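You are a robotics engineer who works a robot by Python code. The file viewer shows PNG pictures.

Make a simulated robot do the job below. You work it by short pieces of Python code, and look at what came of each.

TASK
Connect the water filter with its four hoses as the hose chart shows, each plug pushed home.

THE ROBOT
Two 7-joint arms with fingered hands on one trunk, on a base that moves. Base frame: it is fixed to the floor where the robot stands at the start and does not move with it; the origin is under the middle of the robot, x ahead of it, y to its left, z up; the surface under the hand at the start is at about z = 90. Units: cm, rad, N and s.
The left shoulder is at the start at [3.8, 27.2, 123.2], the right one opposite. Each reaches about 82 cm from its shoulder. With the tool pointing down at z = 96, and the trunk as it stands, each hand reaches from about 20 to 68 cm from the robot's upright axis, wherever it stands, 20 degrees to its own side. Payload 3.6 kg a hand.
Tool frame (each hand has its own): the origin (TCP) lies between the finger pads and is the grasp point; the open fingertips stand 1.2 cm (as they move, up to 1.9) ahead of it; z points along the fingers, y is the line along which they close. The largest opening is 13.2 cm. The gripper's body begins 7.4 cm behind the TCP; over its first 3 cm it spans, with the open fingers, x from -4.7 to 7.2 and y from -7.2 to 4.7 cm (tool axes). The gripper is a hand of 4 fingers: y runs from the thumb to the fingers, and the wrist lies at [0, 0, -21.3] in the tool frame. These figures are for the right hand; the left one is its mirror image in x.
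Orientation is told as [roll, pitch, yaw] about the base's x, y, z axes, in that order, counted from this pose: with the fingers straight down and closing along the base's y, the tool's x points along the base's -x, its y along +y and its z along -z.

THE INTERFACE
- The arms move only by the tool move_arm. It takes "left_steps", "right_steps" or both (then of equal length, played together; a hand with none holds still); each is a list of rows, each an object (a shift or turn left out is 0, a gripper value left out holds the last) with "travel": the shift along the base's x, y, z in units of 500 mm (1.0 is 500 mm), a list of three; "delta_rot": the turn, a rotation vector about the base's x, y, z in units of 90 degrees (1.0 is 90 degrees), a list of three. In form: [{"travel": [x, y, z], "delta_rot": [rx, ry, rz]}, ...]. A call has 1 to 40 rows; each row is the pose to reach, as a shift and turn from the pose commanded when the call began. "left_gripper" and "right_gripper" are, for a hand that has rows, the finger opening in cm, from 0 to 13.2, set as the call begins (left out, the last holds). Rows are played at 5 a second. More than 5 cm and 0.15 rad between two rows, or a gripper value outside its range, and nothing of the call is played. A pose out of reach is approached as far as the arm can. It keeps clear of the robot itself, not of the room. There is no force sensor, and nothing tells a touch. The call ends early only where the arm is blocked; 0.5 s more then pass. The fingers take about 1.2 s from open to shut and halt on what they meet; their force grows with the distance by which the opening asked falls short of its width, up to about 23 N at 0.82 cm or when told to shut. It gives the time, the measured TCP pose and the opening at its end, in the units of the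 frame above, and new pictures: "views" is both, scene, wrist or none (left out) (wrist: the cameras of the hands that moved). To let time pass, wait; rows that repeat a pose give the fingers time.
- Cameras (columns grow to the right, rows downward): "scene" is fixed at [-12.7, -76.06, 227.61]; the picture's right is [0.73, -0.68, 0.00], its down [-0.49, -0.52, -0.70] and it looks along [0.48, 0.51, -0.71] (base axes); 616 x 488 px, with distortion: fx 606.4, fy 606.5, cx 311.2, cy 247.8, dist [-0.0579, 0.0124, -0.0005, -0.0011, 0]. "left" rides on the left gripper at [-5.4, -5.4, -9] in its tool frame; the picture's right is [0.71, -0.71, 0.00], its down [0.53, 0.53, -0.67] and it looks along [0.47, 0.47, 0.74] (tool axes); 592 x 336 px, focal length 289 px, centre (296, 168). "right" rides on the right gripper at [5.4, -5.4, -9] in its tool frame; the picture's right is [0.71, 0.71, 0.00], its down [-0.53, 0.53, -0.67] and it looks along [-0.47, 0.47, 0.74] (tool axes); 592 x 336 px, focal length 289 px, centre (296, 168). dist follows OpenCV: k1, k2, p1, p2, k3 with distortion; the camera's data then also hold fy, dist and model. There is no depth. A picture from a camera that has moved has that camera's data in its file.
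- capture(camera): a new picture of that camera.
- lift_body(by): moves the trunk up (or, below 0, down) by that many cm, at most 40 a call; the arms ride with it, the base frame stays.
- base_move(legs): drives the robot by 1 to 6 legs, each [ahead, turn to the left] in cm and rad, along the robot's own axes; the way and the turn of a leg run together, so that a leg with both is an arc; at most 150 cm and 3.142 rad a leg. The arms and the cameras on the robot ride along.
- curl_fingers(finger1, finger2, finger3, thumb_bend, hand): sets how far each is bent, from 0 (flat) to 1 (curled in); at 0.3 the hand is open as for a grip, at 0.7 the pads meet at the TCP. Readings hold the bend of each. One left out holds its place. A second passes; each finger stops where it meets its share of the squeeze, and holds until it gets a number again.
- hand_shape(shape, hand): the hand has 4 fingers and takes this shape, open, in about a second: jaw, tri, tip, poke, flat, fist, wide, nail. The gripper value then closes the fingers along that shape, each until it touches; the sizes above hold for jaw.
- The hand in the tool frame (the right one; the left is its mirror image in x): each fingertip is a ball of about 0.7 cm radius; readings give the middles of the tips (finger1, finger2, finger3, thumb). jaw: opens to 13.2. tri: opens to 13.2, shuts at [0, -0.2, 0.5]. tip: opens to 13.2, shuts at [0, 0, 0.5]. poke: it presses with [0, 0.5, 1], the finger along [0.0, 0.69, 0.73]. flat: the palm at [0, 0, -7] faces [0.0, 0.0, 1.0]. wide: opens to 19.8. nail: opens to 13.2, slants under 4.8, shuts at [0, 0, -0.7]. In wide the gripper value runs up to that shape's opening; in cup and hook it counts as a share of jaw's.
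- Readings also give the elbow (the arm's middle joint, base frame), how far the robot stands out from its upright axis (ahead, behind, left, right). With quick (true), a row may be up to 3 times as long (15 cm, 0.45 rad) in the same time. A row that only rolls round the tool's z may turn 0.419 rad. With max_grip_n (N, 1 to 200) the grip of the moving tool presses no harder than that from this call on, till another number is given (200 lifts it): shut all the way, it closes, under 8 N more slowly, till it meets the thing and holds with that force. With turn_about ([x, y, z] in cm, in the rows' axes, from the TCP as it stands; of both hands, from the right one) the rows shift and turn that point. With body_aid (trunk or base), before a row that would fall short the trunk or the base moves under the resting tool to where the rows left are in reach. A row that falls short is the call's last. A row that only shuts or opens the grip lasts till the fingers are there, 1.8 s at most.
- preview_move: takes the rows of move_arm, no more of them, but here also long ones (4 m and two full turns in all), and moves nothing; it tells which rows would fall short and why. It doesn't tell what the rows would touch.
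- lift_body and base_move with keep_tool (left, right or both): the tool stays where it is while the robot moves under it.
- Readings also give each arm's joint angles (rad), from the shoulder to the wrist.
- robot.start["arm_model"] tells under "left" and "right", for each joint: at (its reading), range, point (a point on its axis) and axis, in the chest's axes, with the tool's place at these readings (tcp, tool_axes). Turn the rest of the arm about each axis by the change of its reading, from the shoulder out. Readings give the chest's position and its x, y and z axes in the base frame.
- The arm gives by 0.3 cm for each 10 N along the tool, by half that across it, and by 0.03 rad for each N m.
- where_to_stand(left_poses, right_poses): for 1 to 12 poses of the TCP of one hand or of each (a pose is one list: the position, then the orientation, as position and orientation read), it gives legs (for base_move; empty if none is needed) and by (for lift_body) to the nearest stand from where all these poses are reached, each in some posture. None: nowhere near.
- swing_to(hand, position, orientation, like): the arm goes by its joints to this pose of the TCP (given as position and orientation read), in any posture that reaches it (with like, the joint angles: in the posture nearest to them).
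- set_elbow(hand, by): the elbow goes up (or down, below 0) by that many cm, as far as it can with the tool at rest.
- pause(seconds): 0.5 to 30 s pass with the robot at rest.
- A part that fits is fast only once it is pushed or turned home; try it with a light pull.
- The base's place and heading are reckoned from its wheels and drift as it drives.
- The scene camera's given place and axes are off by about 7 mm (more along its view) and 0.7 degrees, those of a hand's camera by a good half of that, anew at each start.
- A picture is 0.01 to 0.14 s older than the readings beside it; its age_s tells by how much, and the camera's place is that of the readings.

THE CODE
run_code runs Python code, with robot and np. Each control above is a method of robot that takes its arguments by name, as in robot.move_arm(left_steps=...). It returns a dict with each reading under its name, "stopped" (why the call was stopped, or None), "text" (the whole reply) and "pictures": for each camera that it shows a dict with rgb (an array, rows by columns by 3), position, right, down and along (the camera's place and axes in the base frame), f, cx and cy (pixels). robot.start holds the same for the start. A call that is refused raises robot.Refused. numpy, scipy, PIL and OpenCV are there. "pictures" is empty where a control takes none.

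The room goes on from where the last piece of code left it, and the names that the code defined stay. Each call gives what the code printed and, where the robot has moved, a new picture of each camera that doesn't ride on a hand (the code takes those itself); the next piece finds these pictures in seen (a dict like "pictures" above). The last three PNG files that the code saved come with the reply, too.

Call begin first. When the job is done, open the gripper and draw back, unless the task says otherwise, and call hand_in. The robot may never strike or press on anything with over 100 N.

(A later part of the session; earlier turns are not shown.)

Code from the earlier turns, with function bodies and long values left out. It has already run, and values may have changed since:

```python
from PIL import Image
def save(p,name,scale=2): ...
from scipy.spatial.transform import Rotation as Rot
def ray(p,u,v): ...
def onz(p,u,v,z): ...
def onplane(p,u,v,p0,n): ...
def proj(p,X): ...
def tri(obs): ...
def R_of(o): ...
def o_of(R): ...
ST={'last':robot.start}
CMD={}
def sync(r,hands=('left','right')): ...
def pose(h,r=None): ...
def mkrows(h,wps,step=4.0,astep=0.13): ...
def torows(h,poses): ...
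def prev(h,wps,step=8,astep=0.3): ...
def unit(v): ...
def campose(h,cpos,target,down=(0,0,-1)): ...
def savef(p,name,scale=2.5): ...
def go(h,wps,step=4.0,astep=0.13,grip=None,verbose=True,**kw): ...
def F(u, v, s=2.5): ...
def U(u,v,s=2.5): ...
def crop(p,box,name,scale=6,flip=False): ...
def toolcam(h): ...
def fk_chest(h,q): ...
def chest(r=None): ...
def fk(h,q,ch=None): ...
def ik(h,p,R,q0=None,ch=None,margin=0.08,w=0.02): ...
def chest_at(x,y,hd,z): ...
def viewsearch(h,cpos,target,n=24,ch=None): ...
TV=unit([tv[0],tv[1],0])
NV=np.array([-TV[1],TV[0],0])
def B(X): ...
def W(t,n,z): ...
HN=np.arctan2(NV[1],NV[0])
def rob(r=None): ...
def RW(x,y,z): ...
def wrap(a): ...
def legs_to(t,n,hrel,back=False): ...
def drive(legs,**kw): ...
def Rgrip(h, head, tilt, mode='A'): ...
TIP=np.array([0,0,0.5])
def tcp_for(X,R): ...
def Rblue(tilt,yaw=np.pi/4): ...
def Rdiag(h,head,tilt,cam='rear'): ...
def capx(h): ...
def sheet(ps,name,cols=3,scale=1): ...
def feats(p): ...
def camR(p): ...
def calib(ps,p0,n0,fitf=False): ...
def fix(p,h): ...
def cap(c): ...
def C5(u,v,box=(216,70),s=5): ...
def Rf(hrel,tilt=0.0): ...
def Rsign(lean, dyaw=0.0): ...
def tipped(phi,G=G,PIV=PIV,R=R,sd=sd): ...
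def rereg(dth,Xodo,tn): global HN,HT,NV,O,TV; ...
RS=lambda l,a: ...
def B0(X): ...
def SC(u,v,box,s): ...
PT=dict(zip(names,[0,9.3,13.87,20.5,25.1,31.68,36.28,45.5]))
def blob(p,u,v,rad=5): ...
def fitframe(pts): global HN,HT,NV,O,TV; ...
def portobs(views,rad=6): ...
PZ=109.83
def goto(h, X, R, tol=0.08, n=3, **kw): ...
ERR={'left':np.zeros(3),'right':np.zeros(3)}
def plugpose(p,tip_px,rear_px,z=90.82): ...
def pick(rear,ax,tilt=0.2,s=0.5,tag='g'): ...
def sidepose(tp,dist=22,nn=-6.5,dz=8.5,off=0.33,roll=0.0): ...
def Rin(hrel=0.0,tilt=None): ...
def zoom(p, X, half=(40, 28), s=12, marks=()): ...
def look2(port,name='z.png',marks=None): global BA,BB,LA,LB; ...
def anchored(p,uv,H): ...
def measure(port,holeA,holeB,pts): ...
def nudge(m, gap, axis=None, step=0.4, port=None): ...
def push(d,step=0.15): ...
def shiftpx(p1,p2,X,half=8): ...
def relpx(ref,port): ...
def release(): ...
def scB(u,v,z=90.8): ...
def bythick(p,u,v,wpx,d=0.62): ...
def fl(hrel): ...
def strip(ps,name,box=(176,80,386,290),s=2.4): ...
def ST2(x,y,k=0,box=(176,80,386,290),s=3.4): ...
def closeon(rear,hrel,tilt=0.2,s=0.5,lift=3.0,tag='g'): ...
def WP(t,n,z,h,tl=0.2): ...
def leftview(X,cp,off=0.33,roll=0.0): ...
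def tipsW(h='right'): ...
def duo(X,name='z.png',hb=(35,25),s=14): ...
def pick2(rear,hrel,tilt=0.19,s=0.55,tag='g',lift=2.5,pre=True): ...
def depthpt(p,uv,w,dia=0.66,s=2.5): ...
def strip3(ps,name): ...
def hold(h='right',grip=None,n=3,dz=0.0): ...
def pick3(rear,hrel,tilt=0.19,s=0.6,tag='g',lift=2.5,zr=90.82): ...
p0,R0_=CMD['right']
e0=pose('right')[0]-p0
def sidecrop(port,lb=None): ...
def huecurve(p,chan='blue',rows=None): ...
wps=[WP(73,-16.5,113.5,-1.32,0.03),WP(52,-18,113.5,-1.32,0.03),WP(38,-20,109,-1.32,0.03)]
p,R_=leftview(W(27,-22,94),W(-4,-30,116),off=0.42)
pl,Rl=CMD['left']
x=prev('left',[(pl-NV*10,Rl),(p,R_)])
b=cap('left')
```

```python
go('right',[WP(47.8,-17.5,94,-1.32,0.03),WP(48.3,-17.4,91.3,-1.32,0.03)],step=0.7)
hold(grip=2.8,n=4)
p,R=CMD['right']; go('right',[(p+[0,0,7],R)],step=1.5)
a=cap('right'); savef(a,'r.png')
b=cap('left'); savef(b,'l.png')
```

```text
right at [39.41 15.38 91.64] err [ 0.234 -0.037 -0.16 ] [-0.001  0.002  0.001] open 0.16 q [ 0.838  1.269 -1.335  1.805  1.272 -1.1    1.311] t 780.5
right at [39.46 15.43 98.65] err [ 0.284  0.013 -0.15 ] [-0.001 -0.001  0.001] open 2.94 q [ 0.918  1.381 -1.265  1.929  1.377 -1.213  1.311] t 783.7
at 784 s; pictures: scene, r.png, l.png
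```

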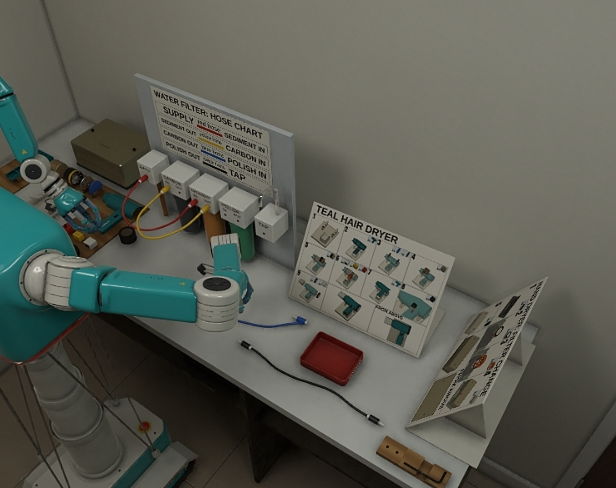

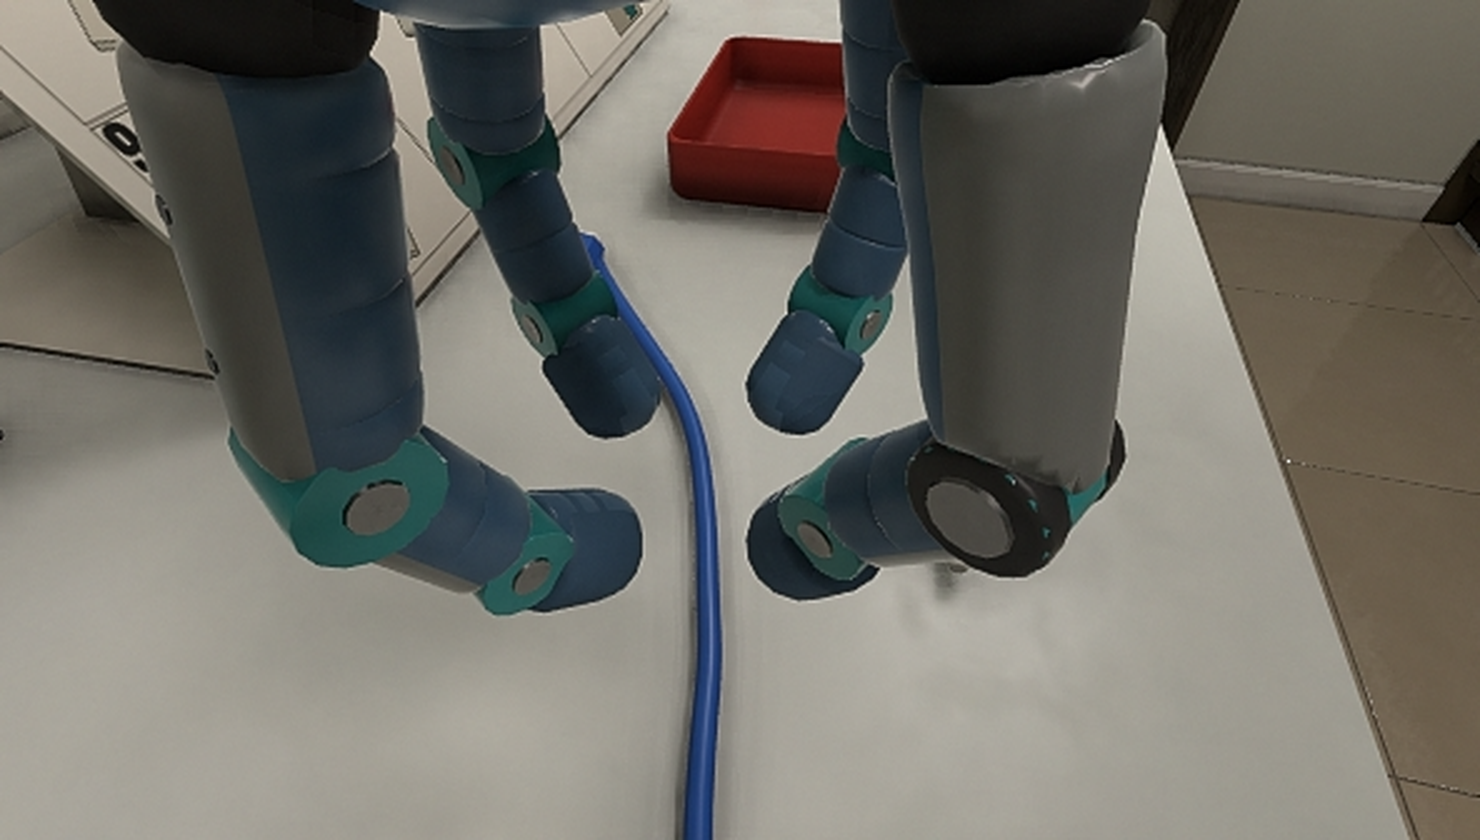

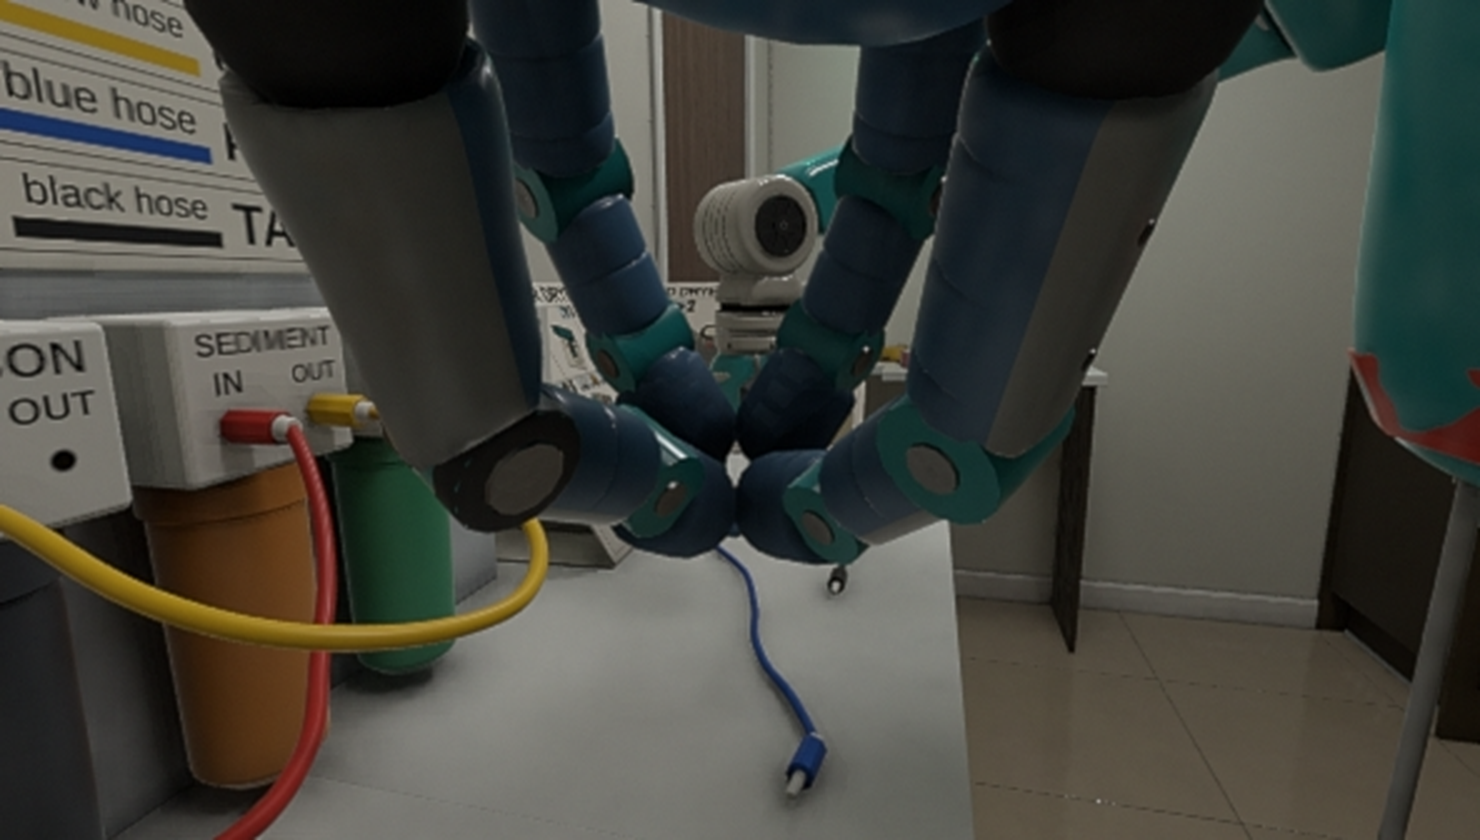

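```python
pl,Rl=CMD['left']
go('left',[(pl-TV*6+[0,0,6],Rl)],step=2.5)
wps=[WP(46,-20,101,-0.5,0.1),WP(42,-22,101,0.6,0.1),WP(36,-23.5,99,1.4,0.15),WP(32,-24,96,1.7,0.19)]
go('right',wps,step=2.5,astep=0.13,grip=5)
a=cap('right'); savef(a,'r.png')
```

```text
left at [ 19.16  59.27 119.25] err [ 0.454  0.328 -0.291] [-0.    -0.     0.001] open 0.37 q [ 0.763  0.44  -0.37   2.51   1.269 -1.883 -0.489] t 787.7
right at [29.31 29.57 96.3 ] err [ 0.326 -0.047 -0.191] [-0. -0.  0.] open 5.04 q [ 1.031  1.19  -1.473  2.192  1.279 -1.044 -1.246] t 793.4
at 793 s; pictures: scene, r.png
```

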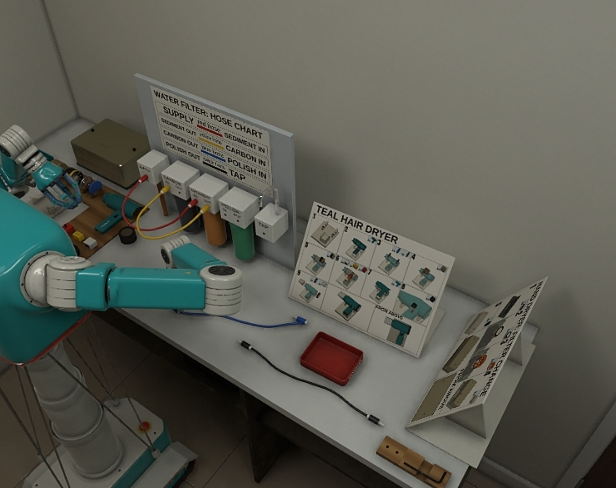

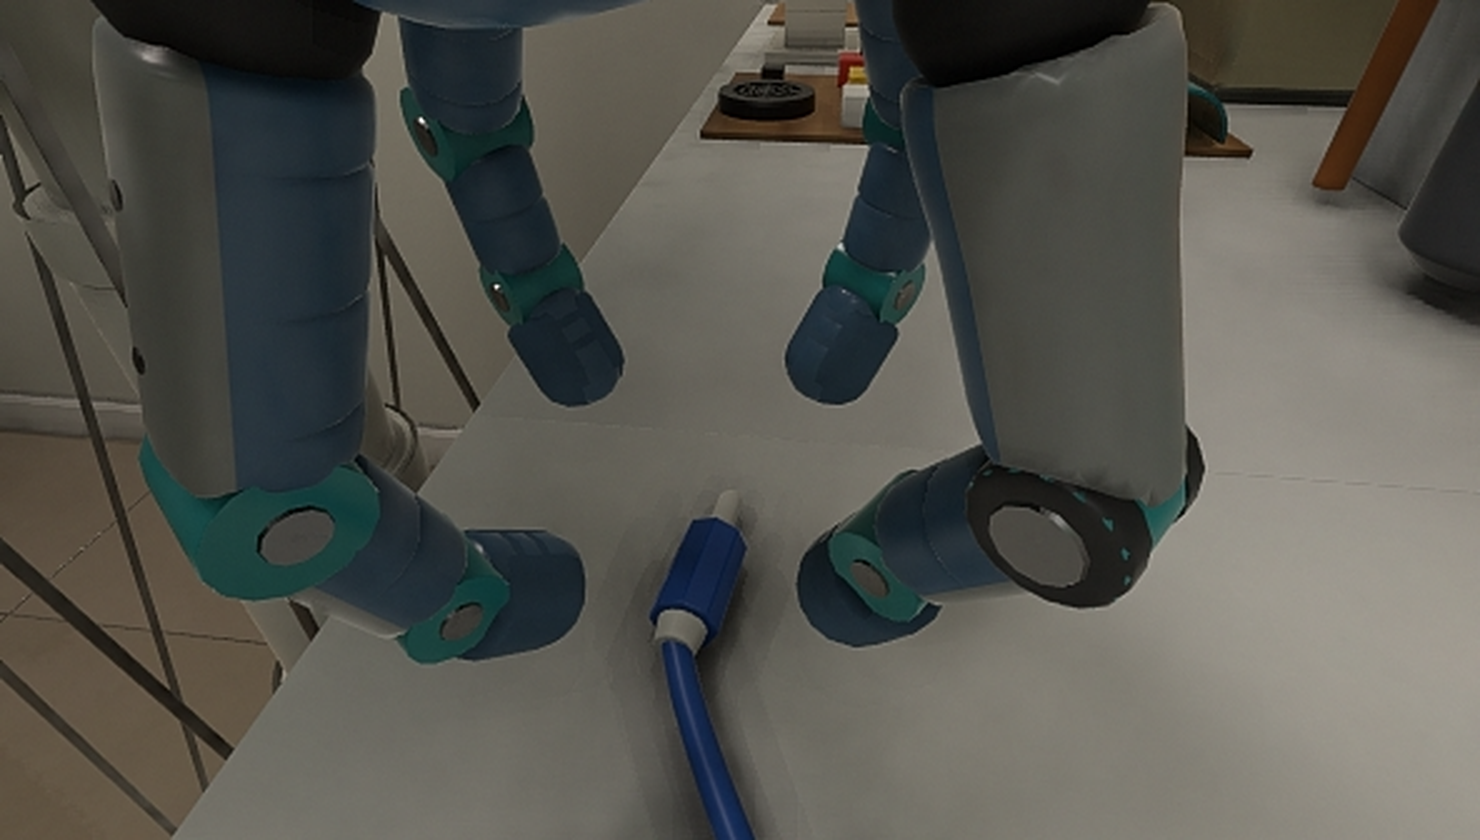

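```python
print('left elbow',B(ST['last']['left_elbow']))
rear,ax=plugpose(a,F(729,497),F(674,643))
h1=onz(a,*F(692,725),90.45); d=unit(rear-h1); print('hose hrel',wrap(np.arctan2(d[1],d[0])-HN))
hrel=1.62; f_,l_=fl(hrel); X=rear+f_*0.5
goto('right',[X[0],X[1],93],Rin(hrel,0.19),step=1.2,grip=4.2,n=1)
goto('right',[X[0],X[1],91.55],Rin(hrel,0.19),step=0.5,n=1)
a=cap('right')
hrel=1.8; f_,l_=fl(hrel); X=rear+f_*0.5
hold(grip=3.0,n=3)
go('right',[(tcp_for([X[0],X[1],91.4],Rin(hrel,0.19))+ERR['right'],Rin(hrel,0.19))],step=0.2,astep=0.04,verbose=False)
b=cap('right')
hrel=2.05; f_,l_=fl(hrel); X=rear+f_*0.5
go('right',[(tcp_for([X[0],X[1],91.4],Rin(hrel,0.19))+ERR['right'],Rin(hrel,0.19))],step=0.2,astep=0.04,verbose=False)
c=cap('right'); strip3([a,b,c],'g.png'); savef(c,'r.png')
```

```text
left elbow [-29.188 -28.799 113.17 ]
plug rear [ 32.335 -24.401  90.82 ] len 4.47 hrel 1.457
hose hrel 1.969251102176461
right tips at [ 31.742 -24.41   92.969] err [-0.005  0.095 -0.031] ang [ 0.     0.004 -0.   ] open 4.29 q [ 0.97  1.15 -1.49  2.17  1.18 -1.01 -1.15] t 794.9
right tips at [ 31.608 -24.367  91.369] err [ 0.005  0.235 -0.181] ang [ 0.001  0.004 -0.   ] open 4.29 q [ 0.94  1.13 -1.5   2.13  1.15 -1.   -1.15] t 796.5
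at 801 s; pictures: scene, g.png, r.png
```

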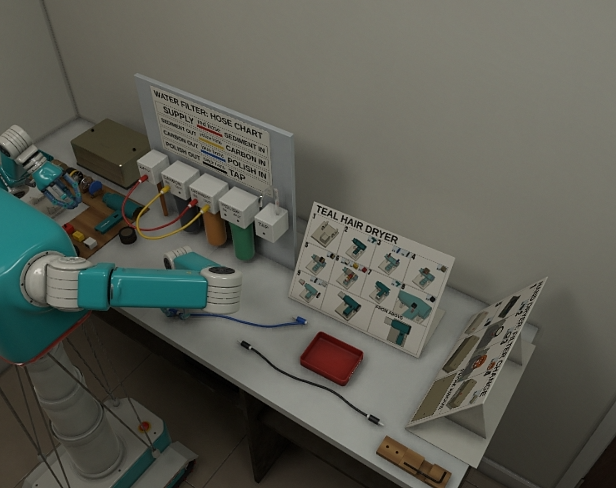

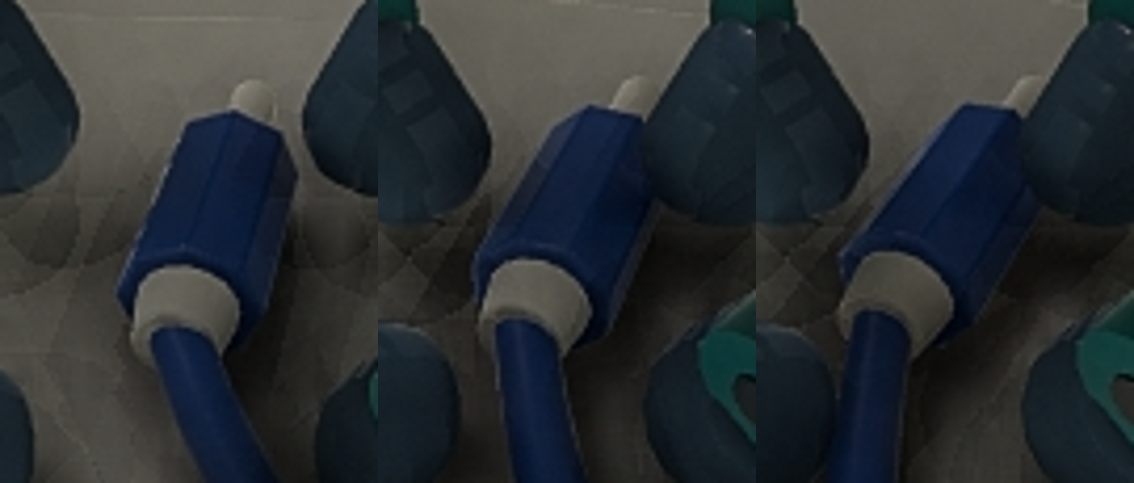

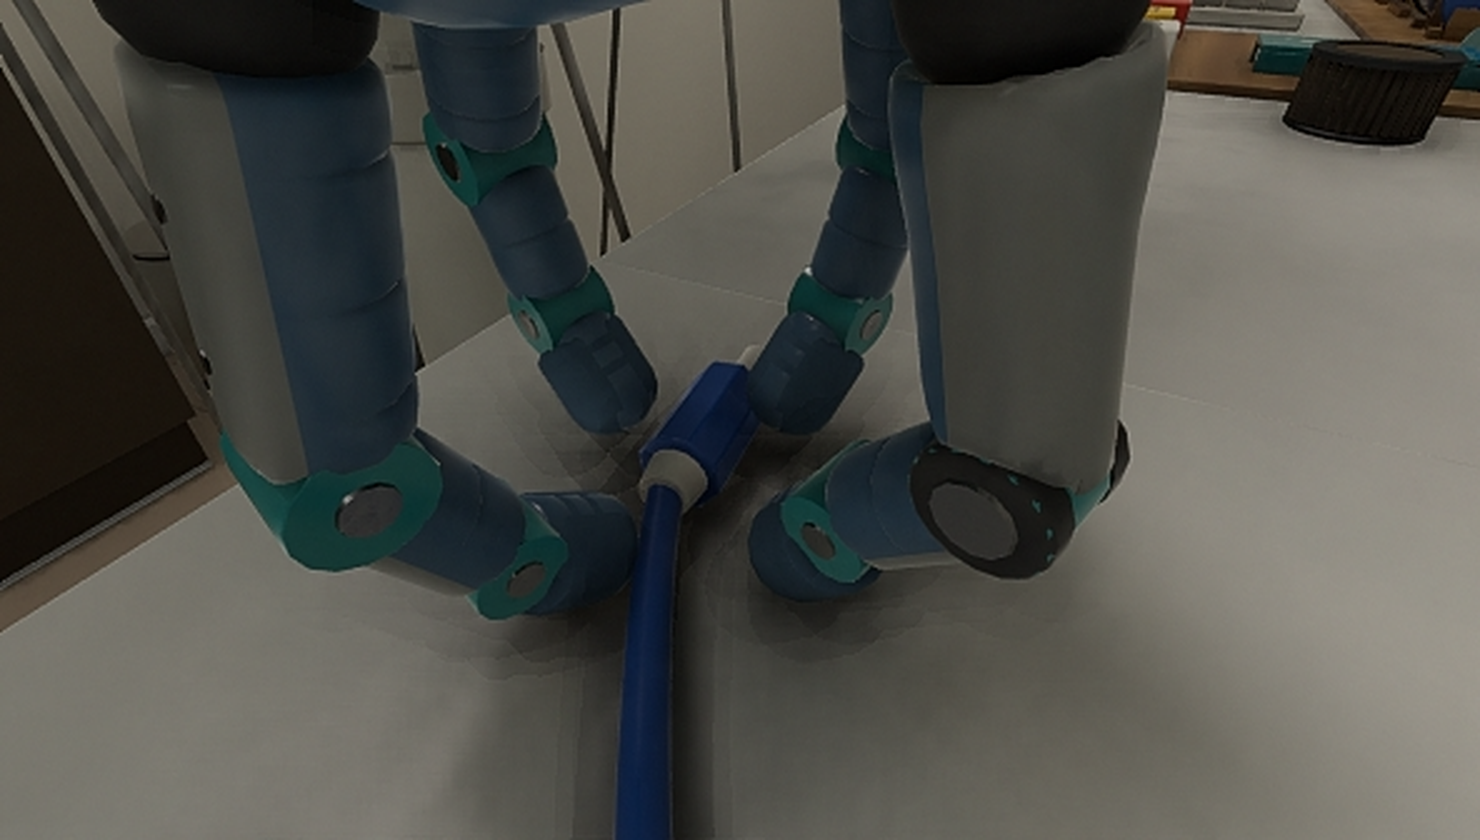

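```python
rear,ax=plugpose(c,F(752,355),F(662,497))
hrel=1.75; f_,l_=fl(hrel); X=rear+f_*0.6
goto('right',[X[0],X[1],91.25],Rin(hrel,0.19),step=0.2,astep=0.05,n=1)
a=cap('right')
hold(grip=0,n=6,dz=-0.1); print(ST['last']['right_fingertips']); b=cap('right')
go('right',[(CMD['right'][0]+[0,0,0.3],Rin(1.95,0.19))],step=0.1,astep=0.05,verbose=False); hold(dz=-0.3); c=cap('right')
hold(grip=3.0,n=4,dz=0.2); d=cap('right')
strip3([a,b,c,d],'g.png'); savef(d,'r.png')
```

```text
plug rear [ 32.596 -24.867  90.82 ] len 4.63 hrel 1.715
right tips at [ 31.898 -24.838  91.279] err [0.108 0.135 0.029] ang [ 0.004  0.001 -0.001] open 3.07 q [ 0.95  1.13 -1.52  2.13  1.18 -0.99 -1.29] t 803.2
[[1.08, -0.04, 0.48], [0.02, 1.7, 0.53], [-1.56, 0.03, 0.49], [0.06, -0.8, 0.41]]
at 808 s; pictures: scene, g.png, r.png
```

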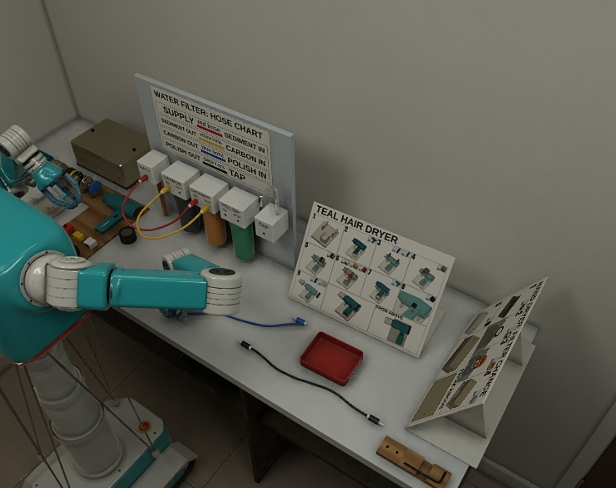

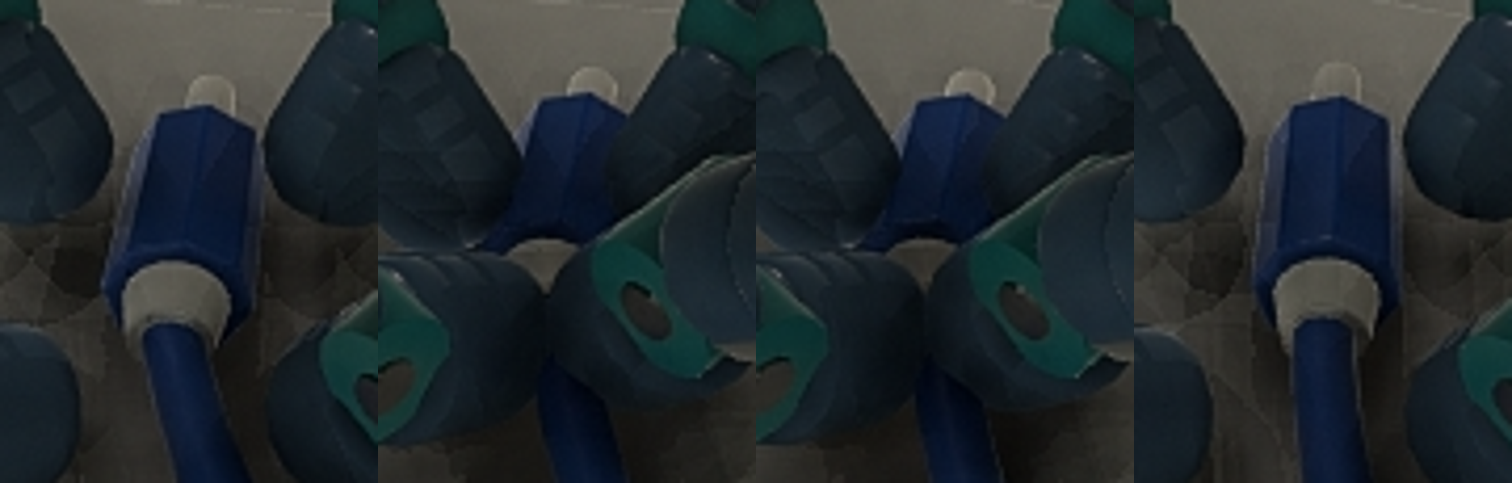

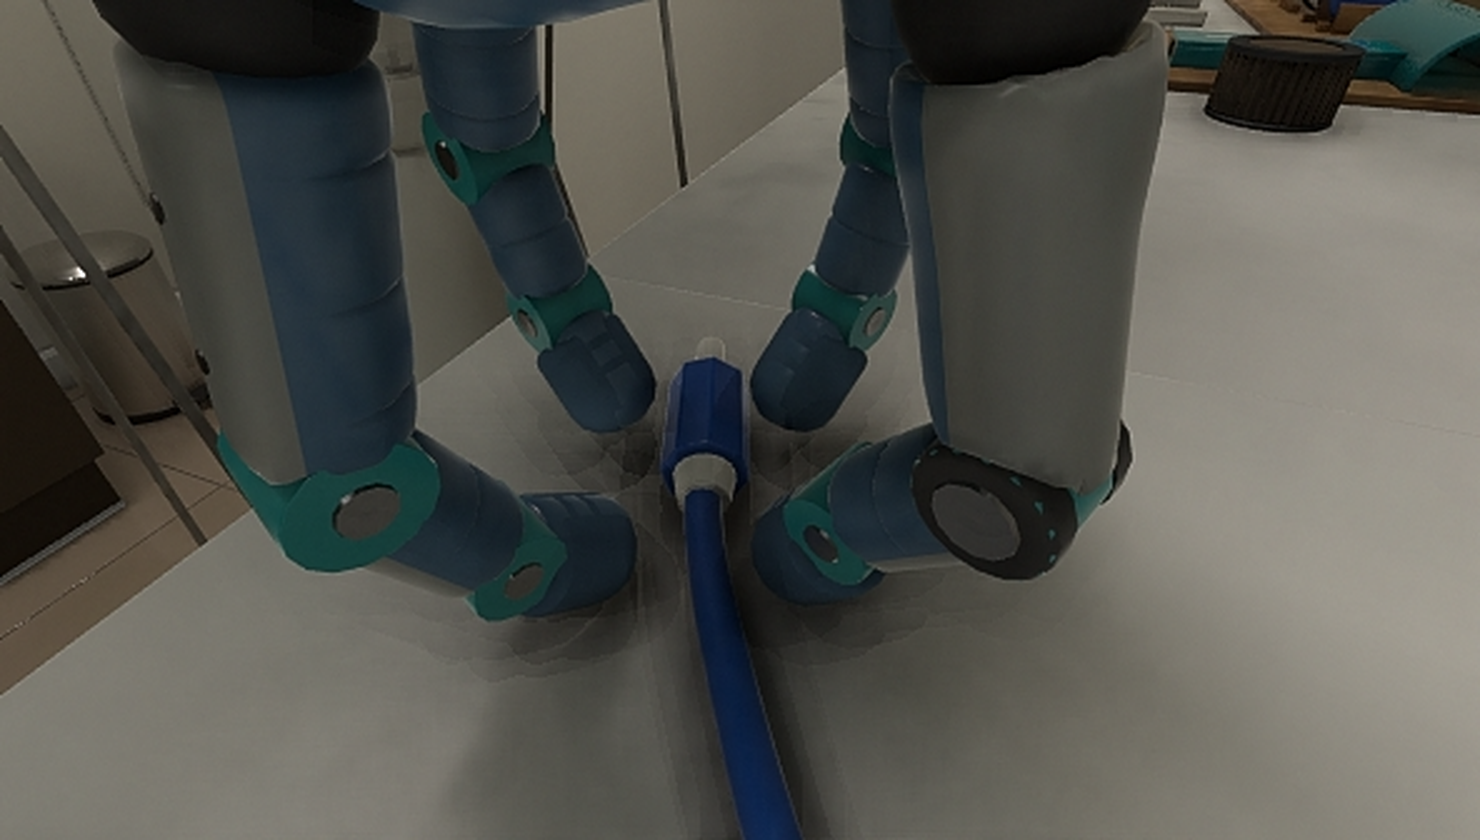

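```python
def deep(rear,hrel,tilt=0.21,s=0.45,tag='g',lift=2.5,press=0.35):
    f_,l_=fl(hrel); R=Rin(hrel,tilt); X=rear+f_*s
    go('right',[(tcp_for([X[0],X[1],91.55],R)+ERR['right'],R)],step=0.15,grip=3.0,verbose=False,astep=0.05)
    goto('right',[X[0],X[1],91.4],R,step=0.3,n=2,tol=0.06)
    z0=(pose('right')[0]-CMD['right'][0])[2]; zr=tipsW()[[0,3],2].mean()
    dz=(90.85-zr)-press
    hold(dz=dz/2); hold(dz=dz/2); print(tipsW()[:,2],round((pose('right')[0]-CMD['right'][0])[2]-z0,2), 's',round((pose('right')[0]+pose('right')[1]@TIP-rear)@f_,2))
    a=cap('right')
    hold(grip=0,dz=-0.1,n=6); print(ST['last']['right_fingertips'],tipsW()[:,2]); b=cap('right')
    p,R=CMD['right']; r=go('right',[(p+[0,0,lift],R)],step=0.5); print(r['right_fingertips']); c=cap('right')
    strip3([a,b,c],tag+'.png'); return R
rear,ax=plugpose(d,F(711,349),F(704,501))
R=deep(rear,wrap(np.arctan2(ax[1],ax[0])-HN))
```

```text
plug rear [ 32.398 -24.704  90.82 ] len 4.76 hrel 1.956
right tips at [ 32.07  -24.951  91.351] err [-0.057 -0.105 -0.049] ang [-0.001 -0.004 -0.003] open 3.11 q [ 1.    1.13 -1.56  2.1   1.25 -0.96 -1.53] t 810.1
[90.717 91.261 91.36  90.693] 0.24 s 0.42
[[0.88, -0.04, 0.68], [0.04, 1.5, 0.44], [-1.75, -0.08, 0.5], [-0.03, -1.03, 0.58]] [90.749 91.32  91.306 90.844]
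right at [28.09 29.32 93.75] err [ 0.233 -0.013 -0.111] [-0.001 -0.004 -0.003] open 0.99 q [ 1.021  1.157 -1.545  2.142  1.283 -0.99  -1.527] t 815.2
[[0.88, -0.04, 0.68], [0.04, 1.5, 0.44], [-1.58, -0.03, 0.37], [-0.03, -1.03, 0.58]]
at 815 s; pictures: scene, g.png
```

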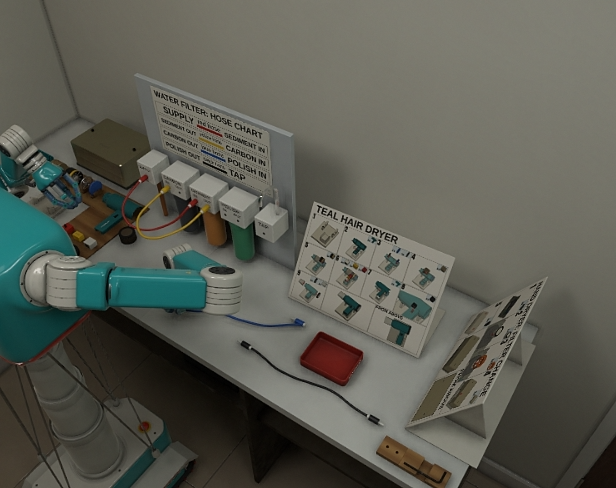

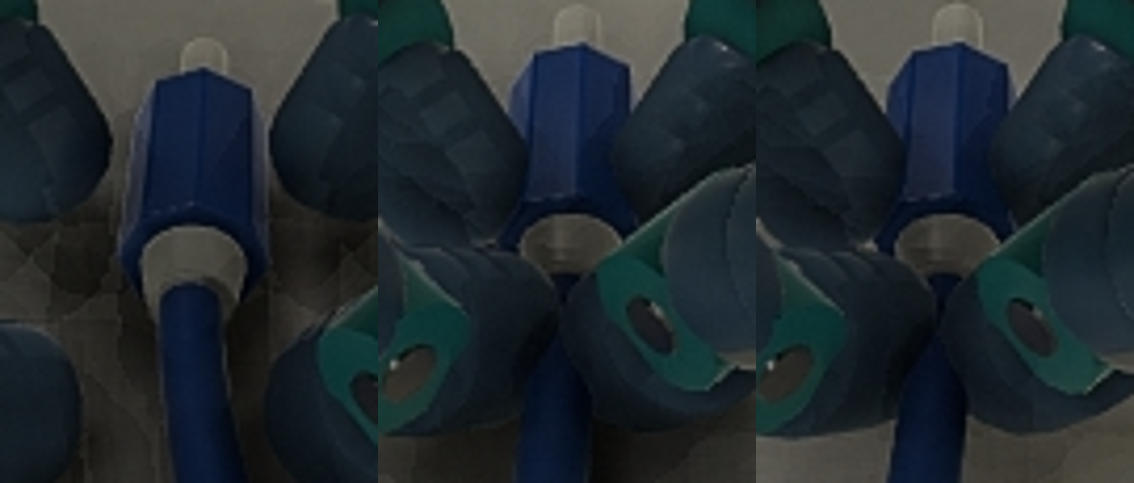

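```python
pl,Rl=CMD['left']; print(B(pl))
go('left',[(pl+NV*8+[0,0,3],Rl)],step=2.5); print(B(ST['last']['left_elbow']))
r=robot.set_elbow(hand='left',by=35); ST['last']=r; print(r['stopped'],B(r['left_elbow']),r['left_joint angles'],B(pose('left')[0]))
```

```text
[  1.178 -27.115 119.541]
left at [ 26.83  61.11 122.39] err [ 0.347  0.296 -0.151] [-0.001 -0.002  0.001] open 0.37 q [ 0.934  0.609 -0.414  2.218  1.389 -1.679 -0.648] t 816.8
[-32.736 -26.319 119.76 ]
None [-34.192 -32.449 154.29 ] [2.271, 1.072, -2.126, 2.241, 2.204, -0.323, -1.0] [  1.029 -18.599 122.36 ]
at 820 s; pictures: scene
```

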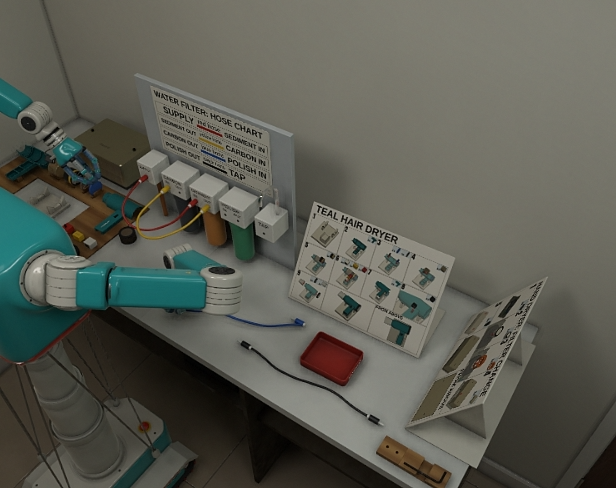

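```python
p,R_=sidepose(PT['COUT'],dist=21,nn=-10,dz=8.5); print(B(p))
x=prev('left',[(p+[0,0,4]-TV*2,R_),(p,R_)])
go('left',[(p+[0,0,4]-TV*2,R_),(p,R_)],step=2.5); print(B(ST['last']['left_elbow']))
go('right',[WP(24,-26,94,1.6,0.21),WP(16,-26,95,1.0,0.21),WP(14,-26,96,0.5,0.21)],step=1.2,astep=0.07)
print(ST['last']['right_fingertips'])
a=cap('right'); savef(a,'r.png')
```

```text
[  3.747  -5.357 117.693]
every row is in reach
left fingertips at the last pose, as now bent (base frame): [[40.4, 61.4, 116.7], [40.9, 60.6, 117.6], [42.0, 61.4, 117.6], [41.4, 62.1, 116.7]]
left at [ 41.08  61.56 117.42] err [ 0.62   0.022 -0.273] [ 0.005 -0.003  0.004] open 0.37 q [ 1.92   0.887 -2.002  1.808  2.255 -0.22  -1.143] t 821.8
[-31.005 -25.409 146.38 ]
right at [23.09 46.56 96.32] err [ 0.375 -0.107 -0.169] [-0.002  0.003  0.004] open 0.99 q [ 0.904  0.501 -1.307  2.15   0.796 -1.618  0.419] t 827.0
[[0.97, 0.01, 0.59], [0.04, 1.5, 0.44], [-1.58, -0.03, 0.37], [-0.03, -1.03, 0.58]]
at 827 s; pictures: scene, r.png
```

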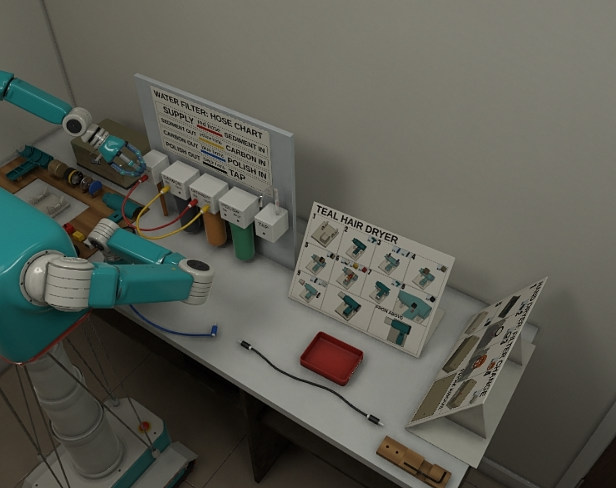

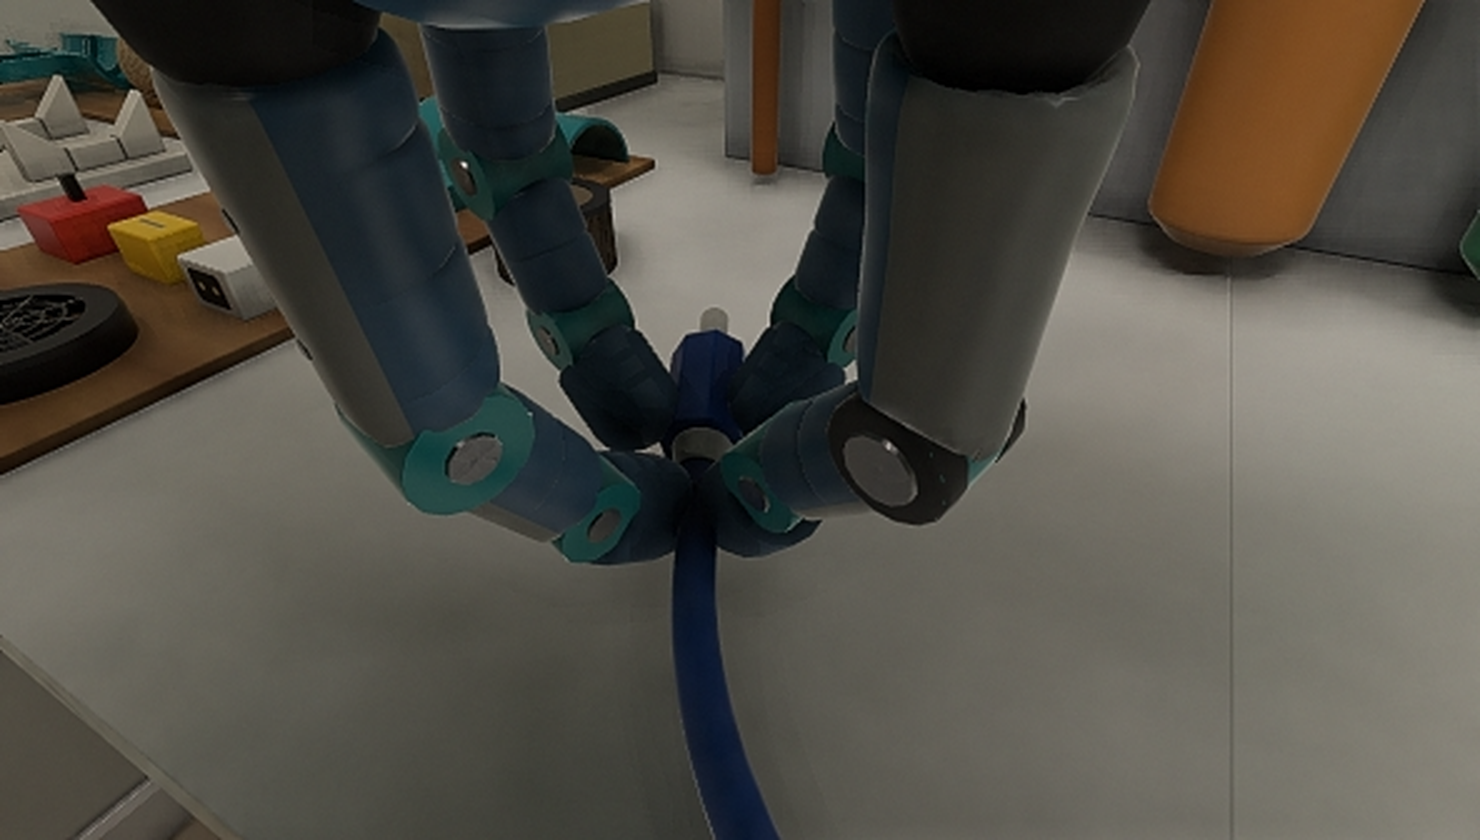

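```python
wps=[WP(14,-26,100,0.9,0.21),WP(14,-25,109,1.0,0.21),WP(14,-18,112,1.0,0.21),WP(14,-11,112,0.8,0.25),WP(13.9,-9,111,0.0,0.28)]
x=prev('right',wps)
if 'every row' in x['text']:
    go('right',wps,step=1.2,astep=0.07)
    print(ST['last']['right_fingertips'])
    a=cap('right'); savef(a,'r.png')
```

```text
every row is in reach
right fingertips at the last pose, as now bent (base frame): [[38.8, 51.3, 110.6], [40.3, 52.0, 111.3], [40.9, 49.9, 111.3], [39.1, 49.9, 110.6]]
right at [ 39.45  50.74 111.3 ] err [ 0.288 -0.042 -0.181] [-0.002  0.001  0.002] open 0.96 q [ 1.283  0.49  -1.044  1.735  1.105 -1.723  0.581] t 835.5
[[0.97, 0.01, 0.59], [0.04, 1.46, 0.44], [-1.58, -0.03, 0.37], [-0.03, -1.03, 0.58]]
at 836 s; pictures: scene, r.png
```

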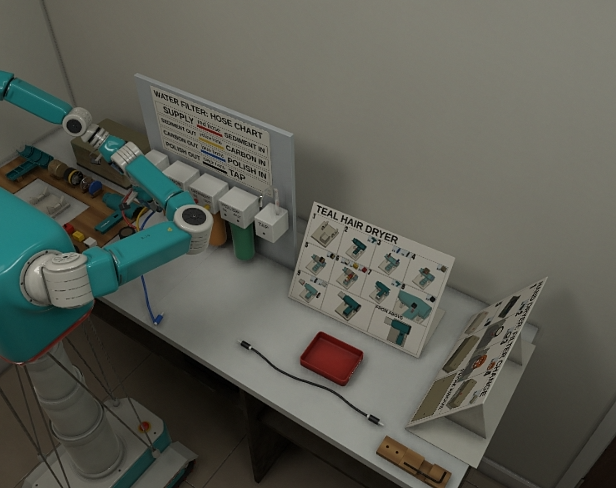

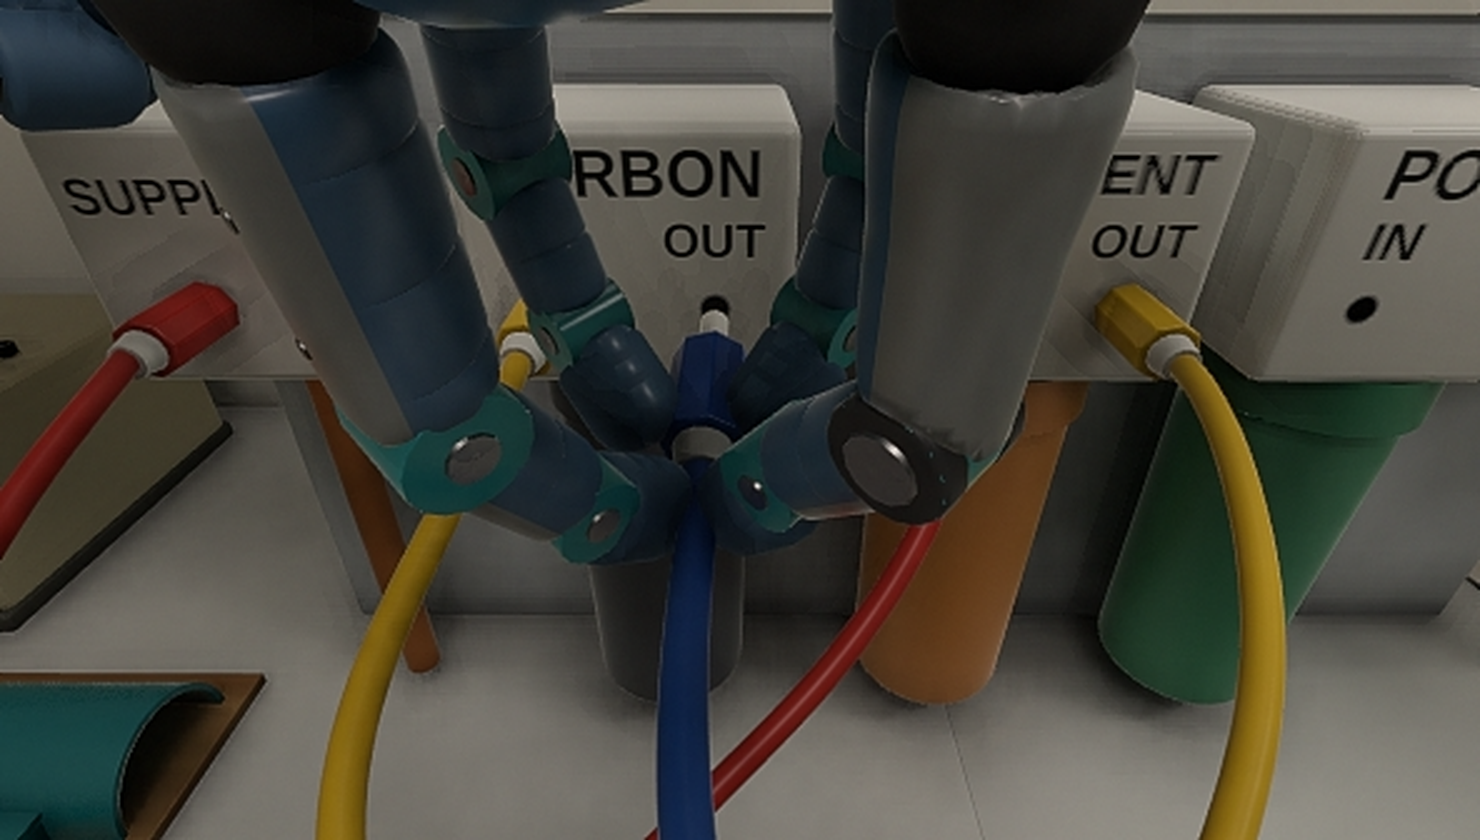

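```python
goto('right',W(PT['COUT'],-5.6,PZ+0.3),Rin(0,0.17),step=1.0)
look2('COUT')
```

```text
right tips at [ 14.034  -5.549 110.297] err [ 0.078 -0.107  0.167] ang [0.003 0.    0.004] open 0.96 q [ 1.31  0.44 -1.02  1.5   1.18 -1.69  0.42] t 839.6
at 840 s; pictures: scene, z.png
```

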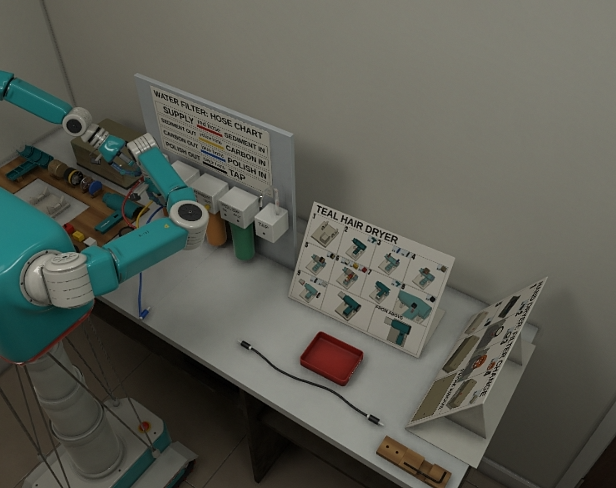

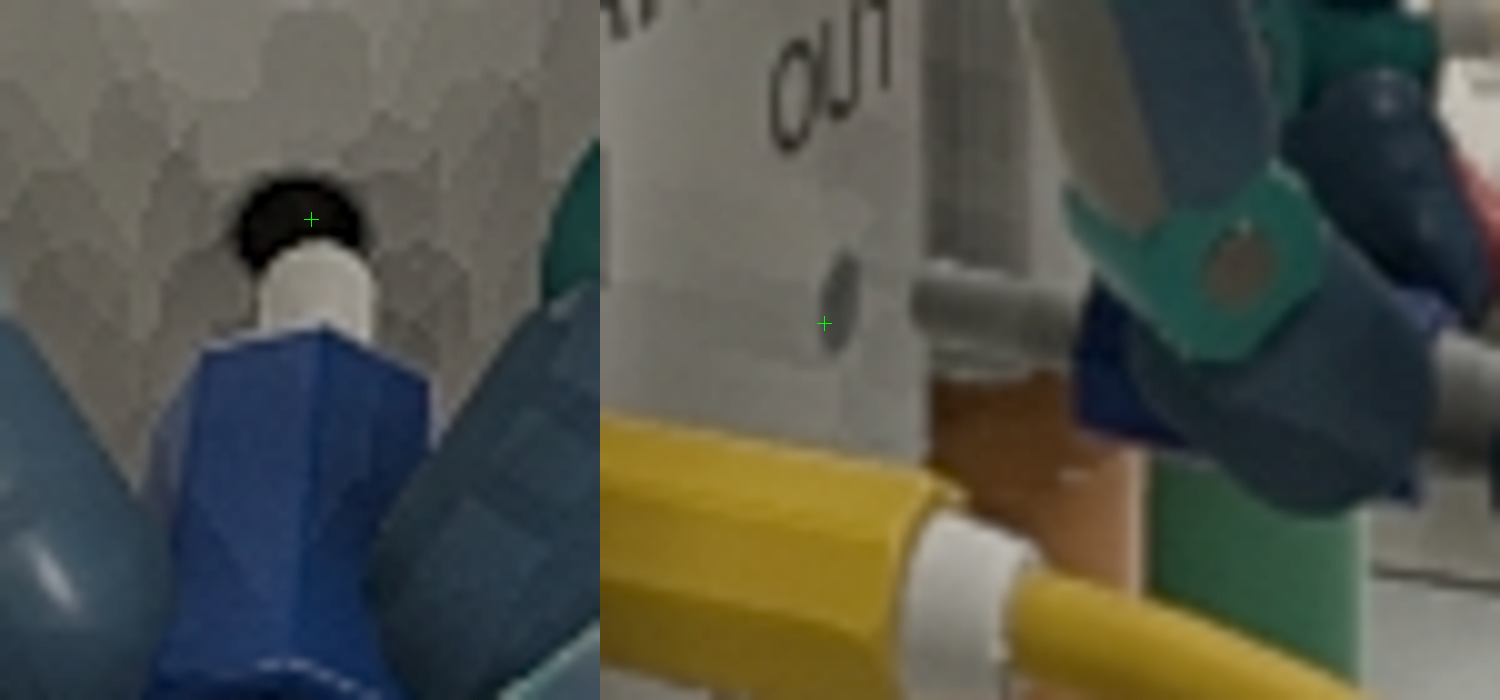

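```python
m=measure('COUT',(301,232),(839,302),dict(tip=((319,292),(917,292)),base=((305,455),(1095,325)),rear=((268,820),(1450,395))))
```

```text
tip t,n,z from hole [ 0.13 -0.63  0.13] | full tri [ 0.13 -0.66  0.07] [0.07 0.07]
base t,n,z from hole [ 0.1  -2.15  0.08] | full tri [ 0.11 -2.18  0.01] [0.08 0.08]
rear t,n,z from hole [ 0.04 -4.95 -0.02] | full tri [ 0.04 -4.98 -0.07] [0.06 0.06]
at 840 s; pictures: none, as the robot has not moved
```

```python
nudge(np.array([0.13,-0.64,0.10]),0.3,axis=[0.02,1,0.02],port='COUT')
look2('COUT')
```

```text
right at [ 42.86  51.65 110.63] err [ 0.259  0.039 -0.119] [-0.003 -0.001  0.001] open 0.96 q [ 1.314  0.433 -1.021  1.457  1.199 -1.693  0.374] t 840.7
at 841 s; pictures: scene, z.png
```

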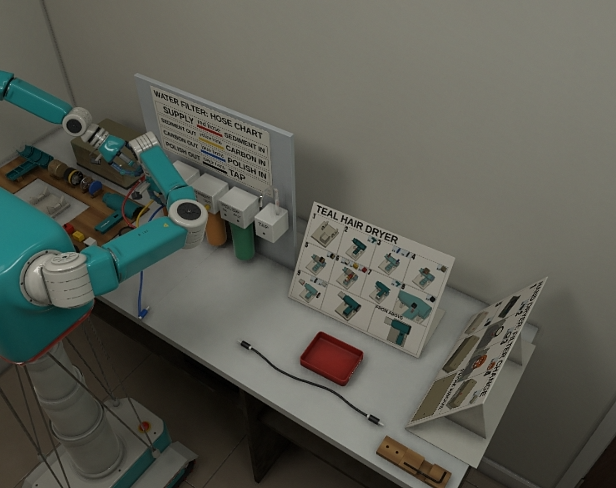

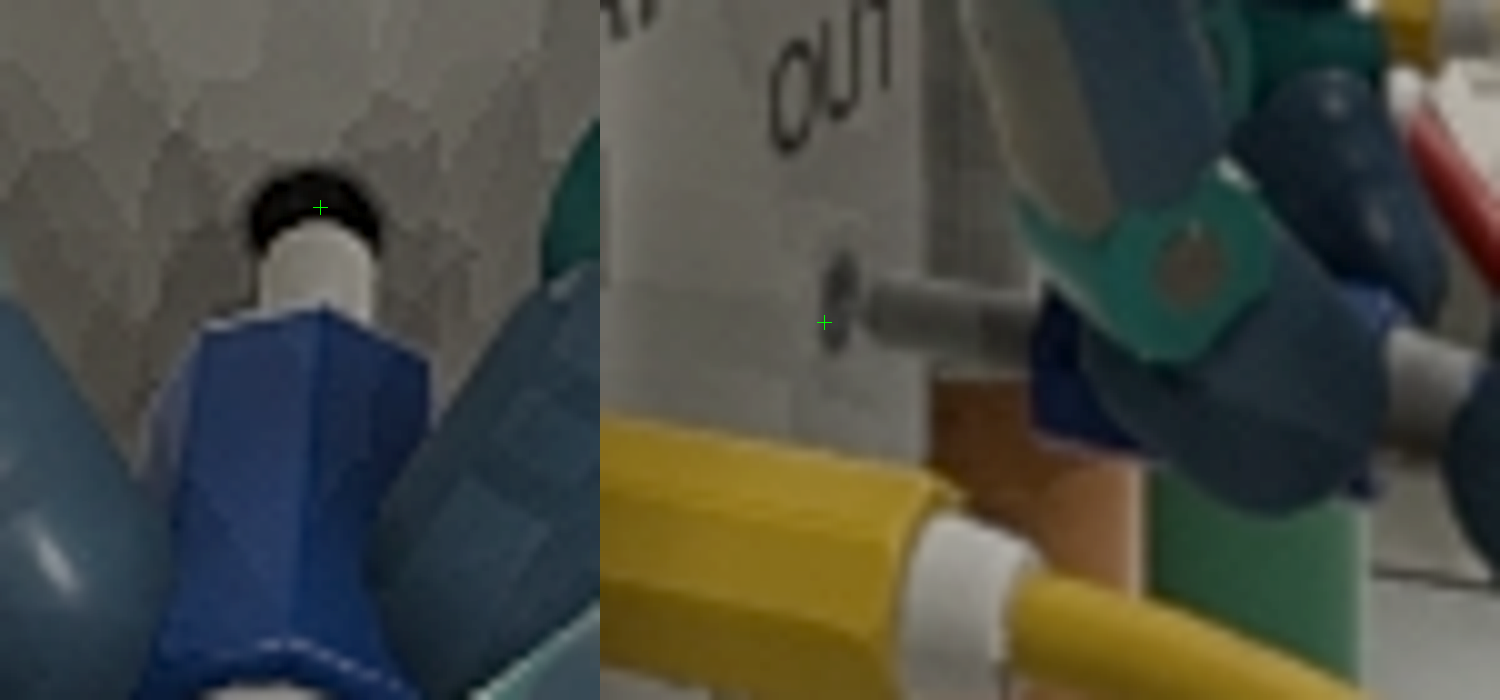

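```python
def pushin(port,steps=(0.7,0.4,0.4,0.3,0.25,0.2,0.2,0.15,0.15),lim=0.72):
    global p0,R0_,e0
    p0,R0_=CMD['right']; e0=pose('right')[0]-p0; ims=[]
    for d in steps:
        p,R=CMD['right']; go('right',[(p+NV*d,R)],step=0.15,verbose=False)
        e=pose('right')[0]-CMD['right'][0]-e0; adv=(CMD['right'][0]-p0)@NV
        print('cmd',round(adv,2),'real',round(adv+e@NV,2),'lag',np.array([e@TV,e@NV,e[2]]).round(2),Rot.from_matrix(pose('right')[1]@R.T).as_rotvec())
        ims.append(sidecrop(port))
        if -e@NV>lim: break
    Image.fromarray(np.hstack(ims[-4:])).save('z1.png')
m=measure('COUT',(314,228),(839,302),dict(tip=((319,271),(870,304))))
nudge(m['tip'],-m['tip'][1],port='COUT')
pushin('COUT')
look2('COUT')
```

```text
tip t,n,z from hole [ 0.04 -0.26  0.01] | full tri [ 0.05 -0.28 -0.05] [0.06 0.06]
right at [ 42.85  51.61 110.64] err [ 0.258 -0.04  -0.103] [ 0.001 -0.002 -0.   ] open 0.96 q [ 1.314  0.433 -1.021  1.459  1.199 -1.693  0.375] t 841.7
cmd 0.7 real 0.73 lag [ 0.12  0.03 -0.01] [ 0.001 -0.002 -0.   ]
cmd 1.1 real 0.87 lag [-0.04 -0.23  0.02] [-0.002  0.001  0.004]
cmd 1.5 real 1.25 lag [ 0.06 -0.25  0.07] [-0.002  0.004  0.   ]
cmd 1.8 real 1.27 lag [ 0.02 -0.53  0.06] [-0.002  0.006  0.003]
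cmd 2.05 real 1.33 lag [ 0.   -0.72  0.05] [-0.004  0.007  0.003]
at 849 s; pictures: scene, z1.png, z.png
```

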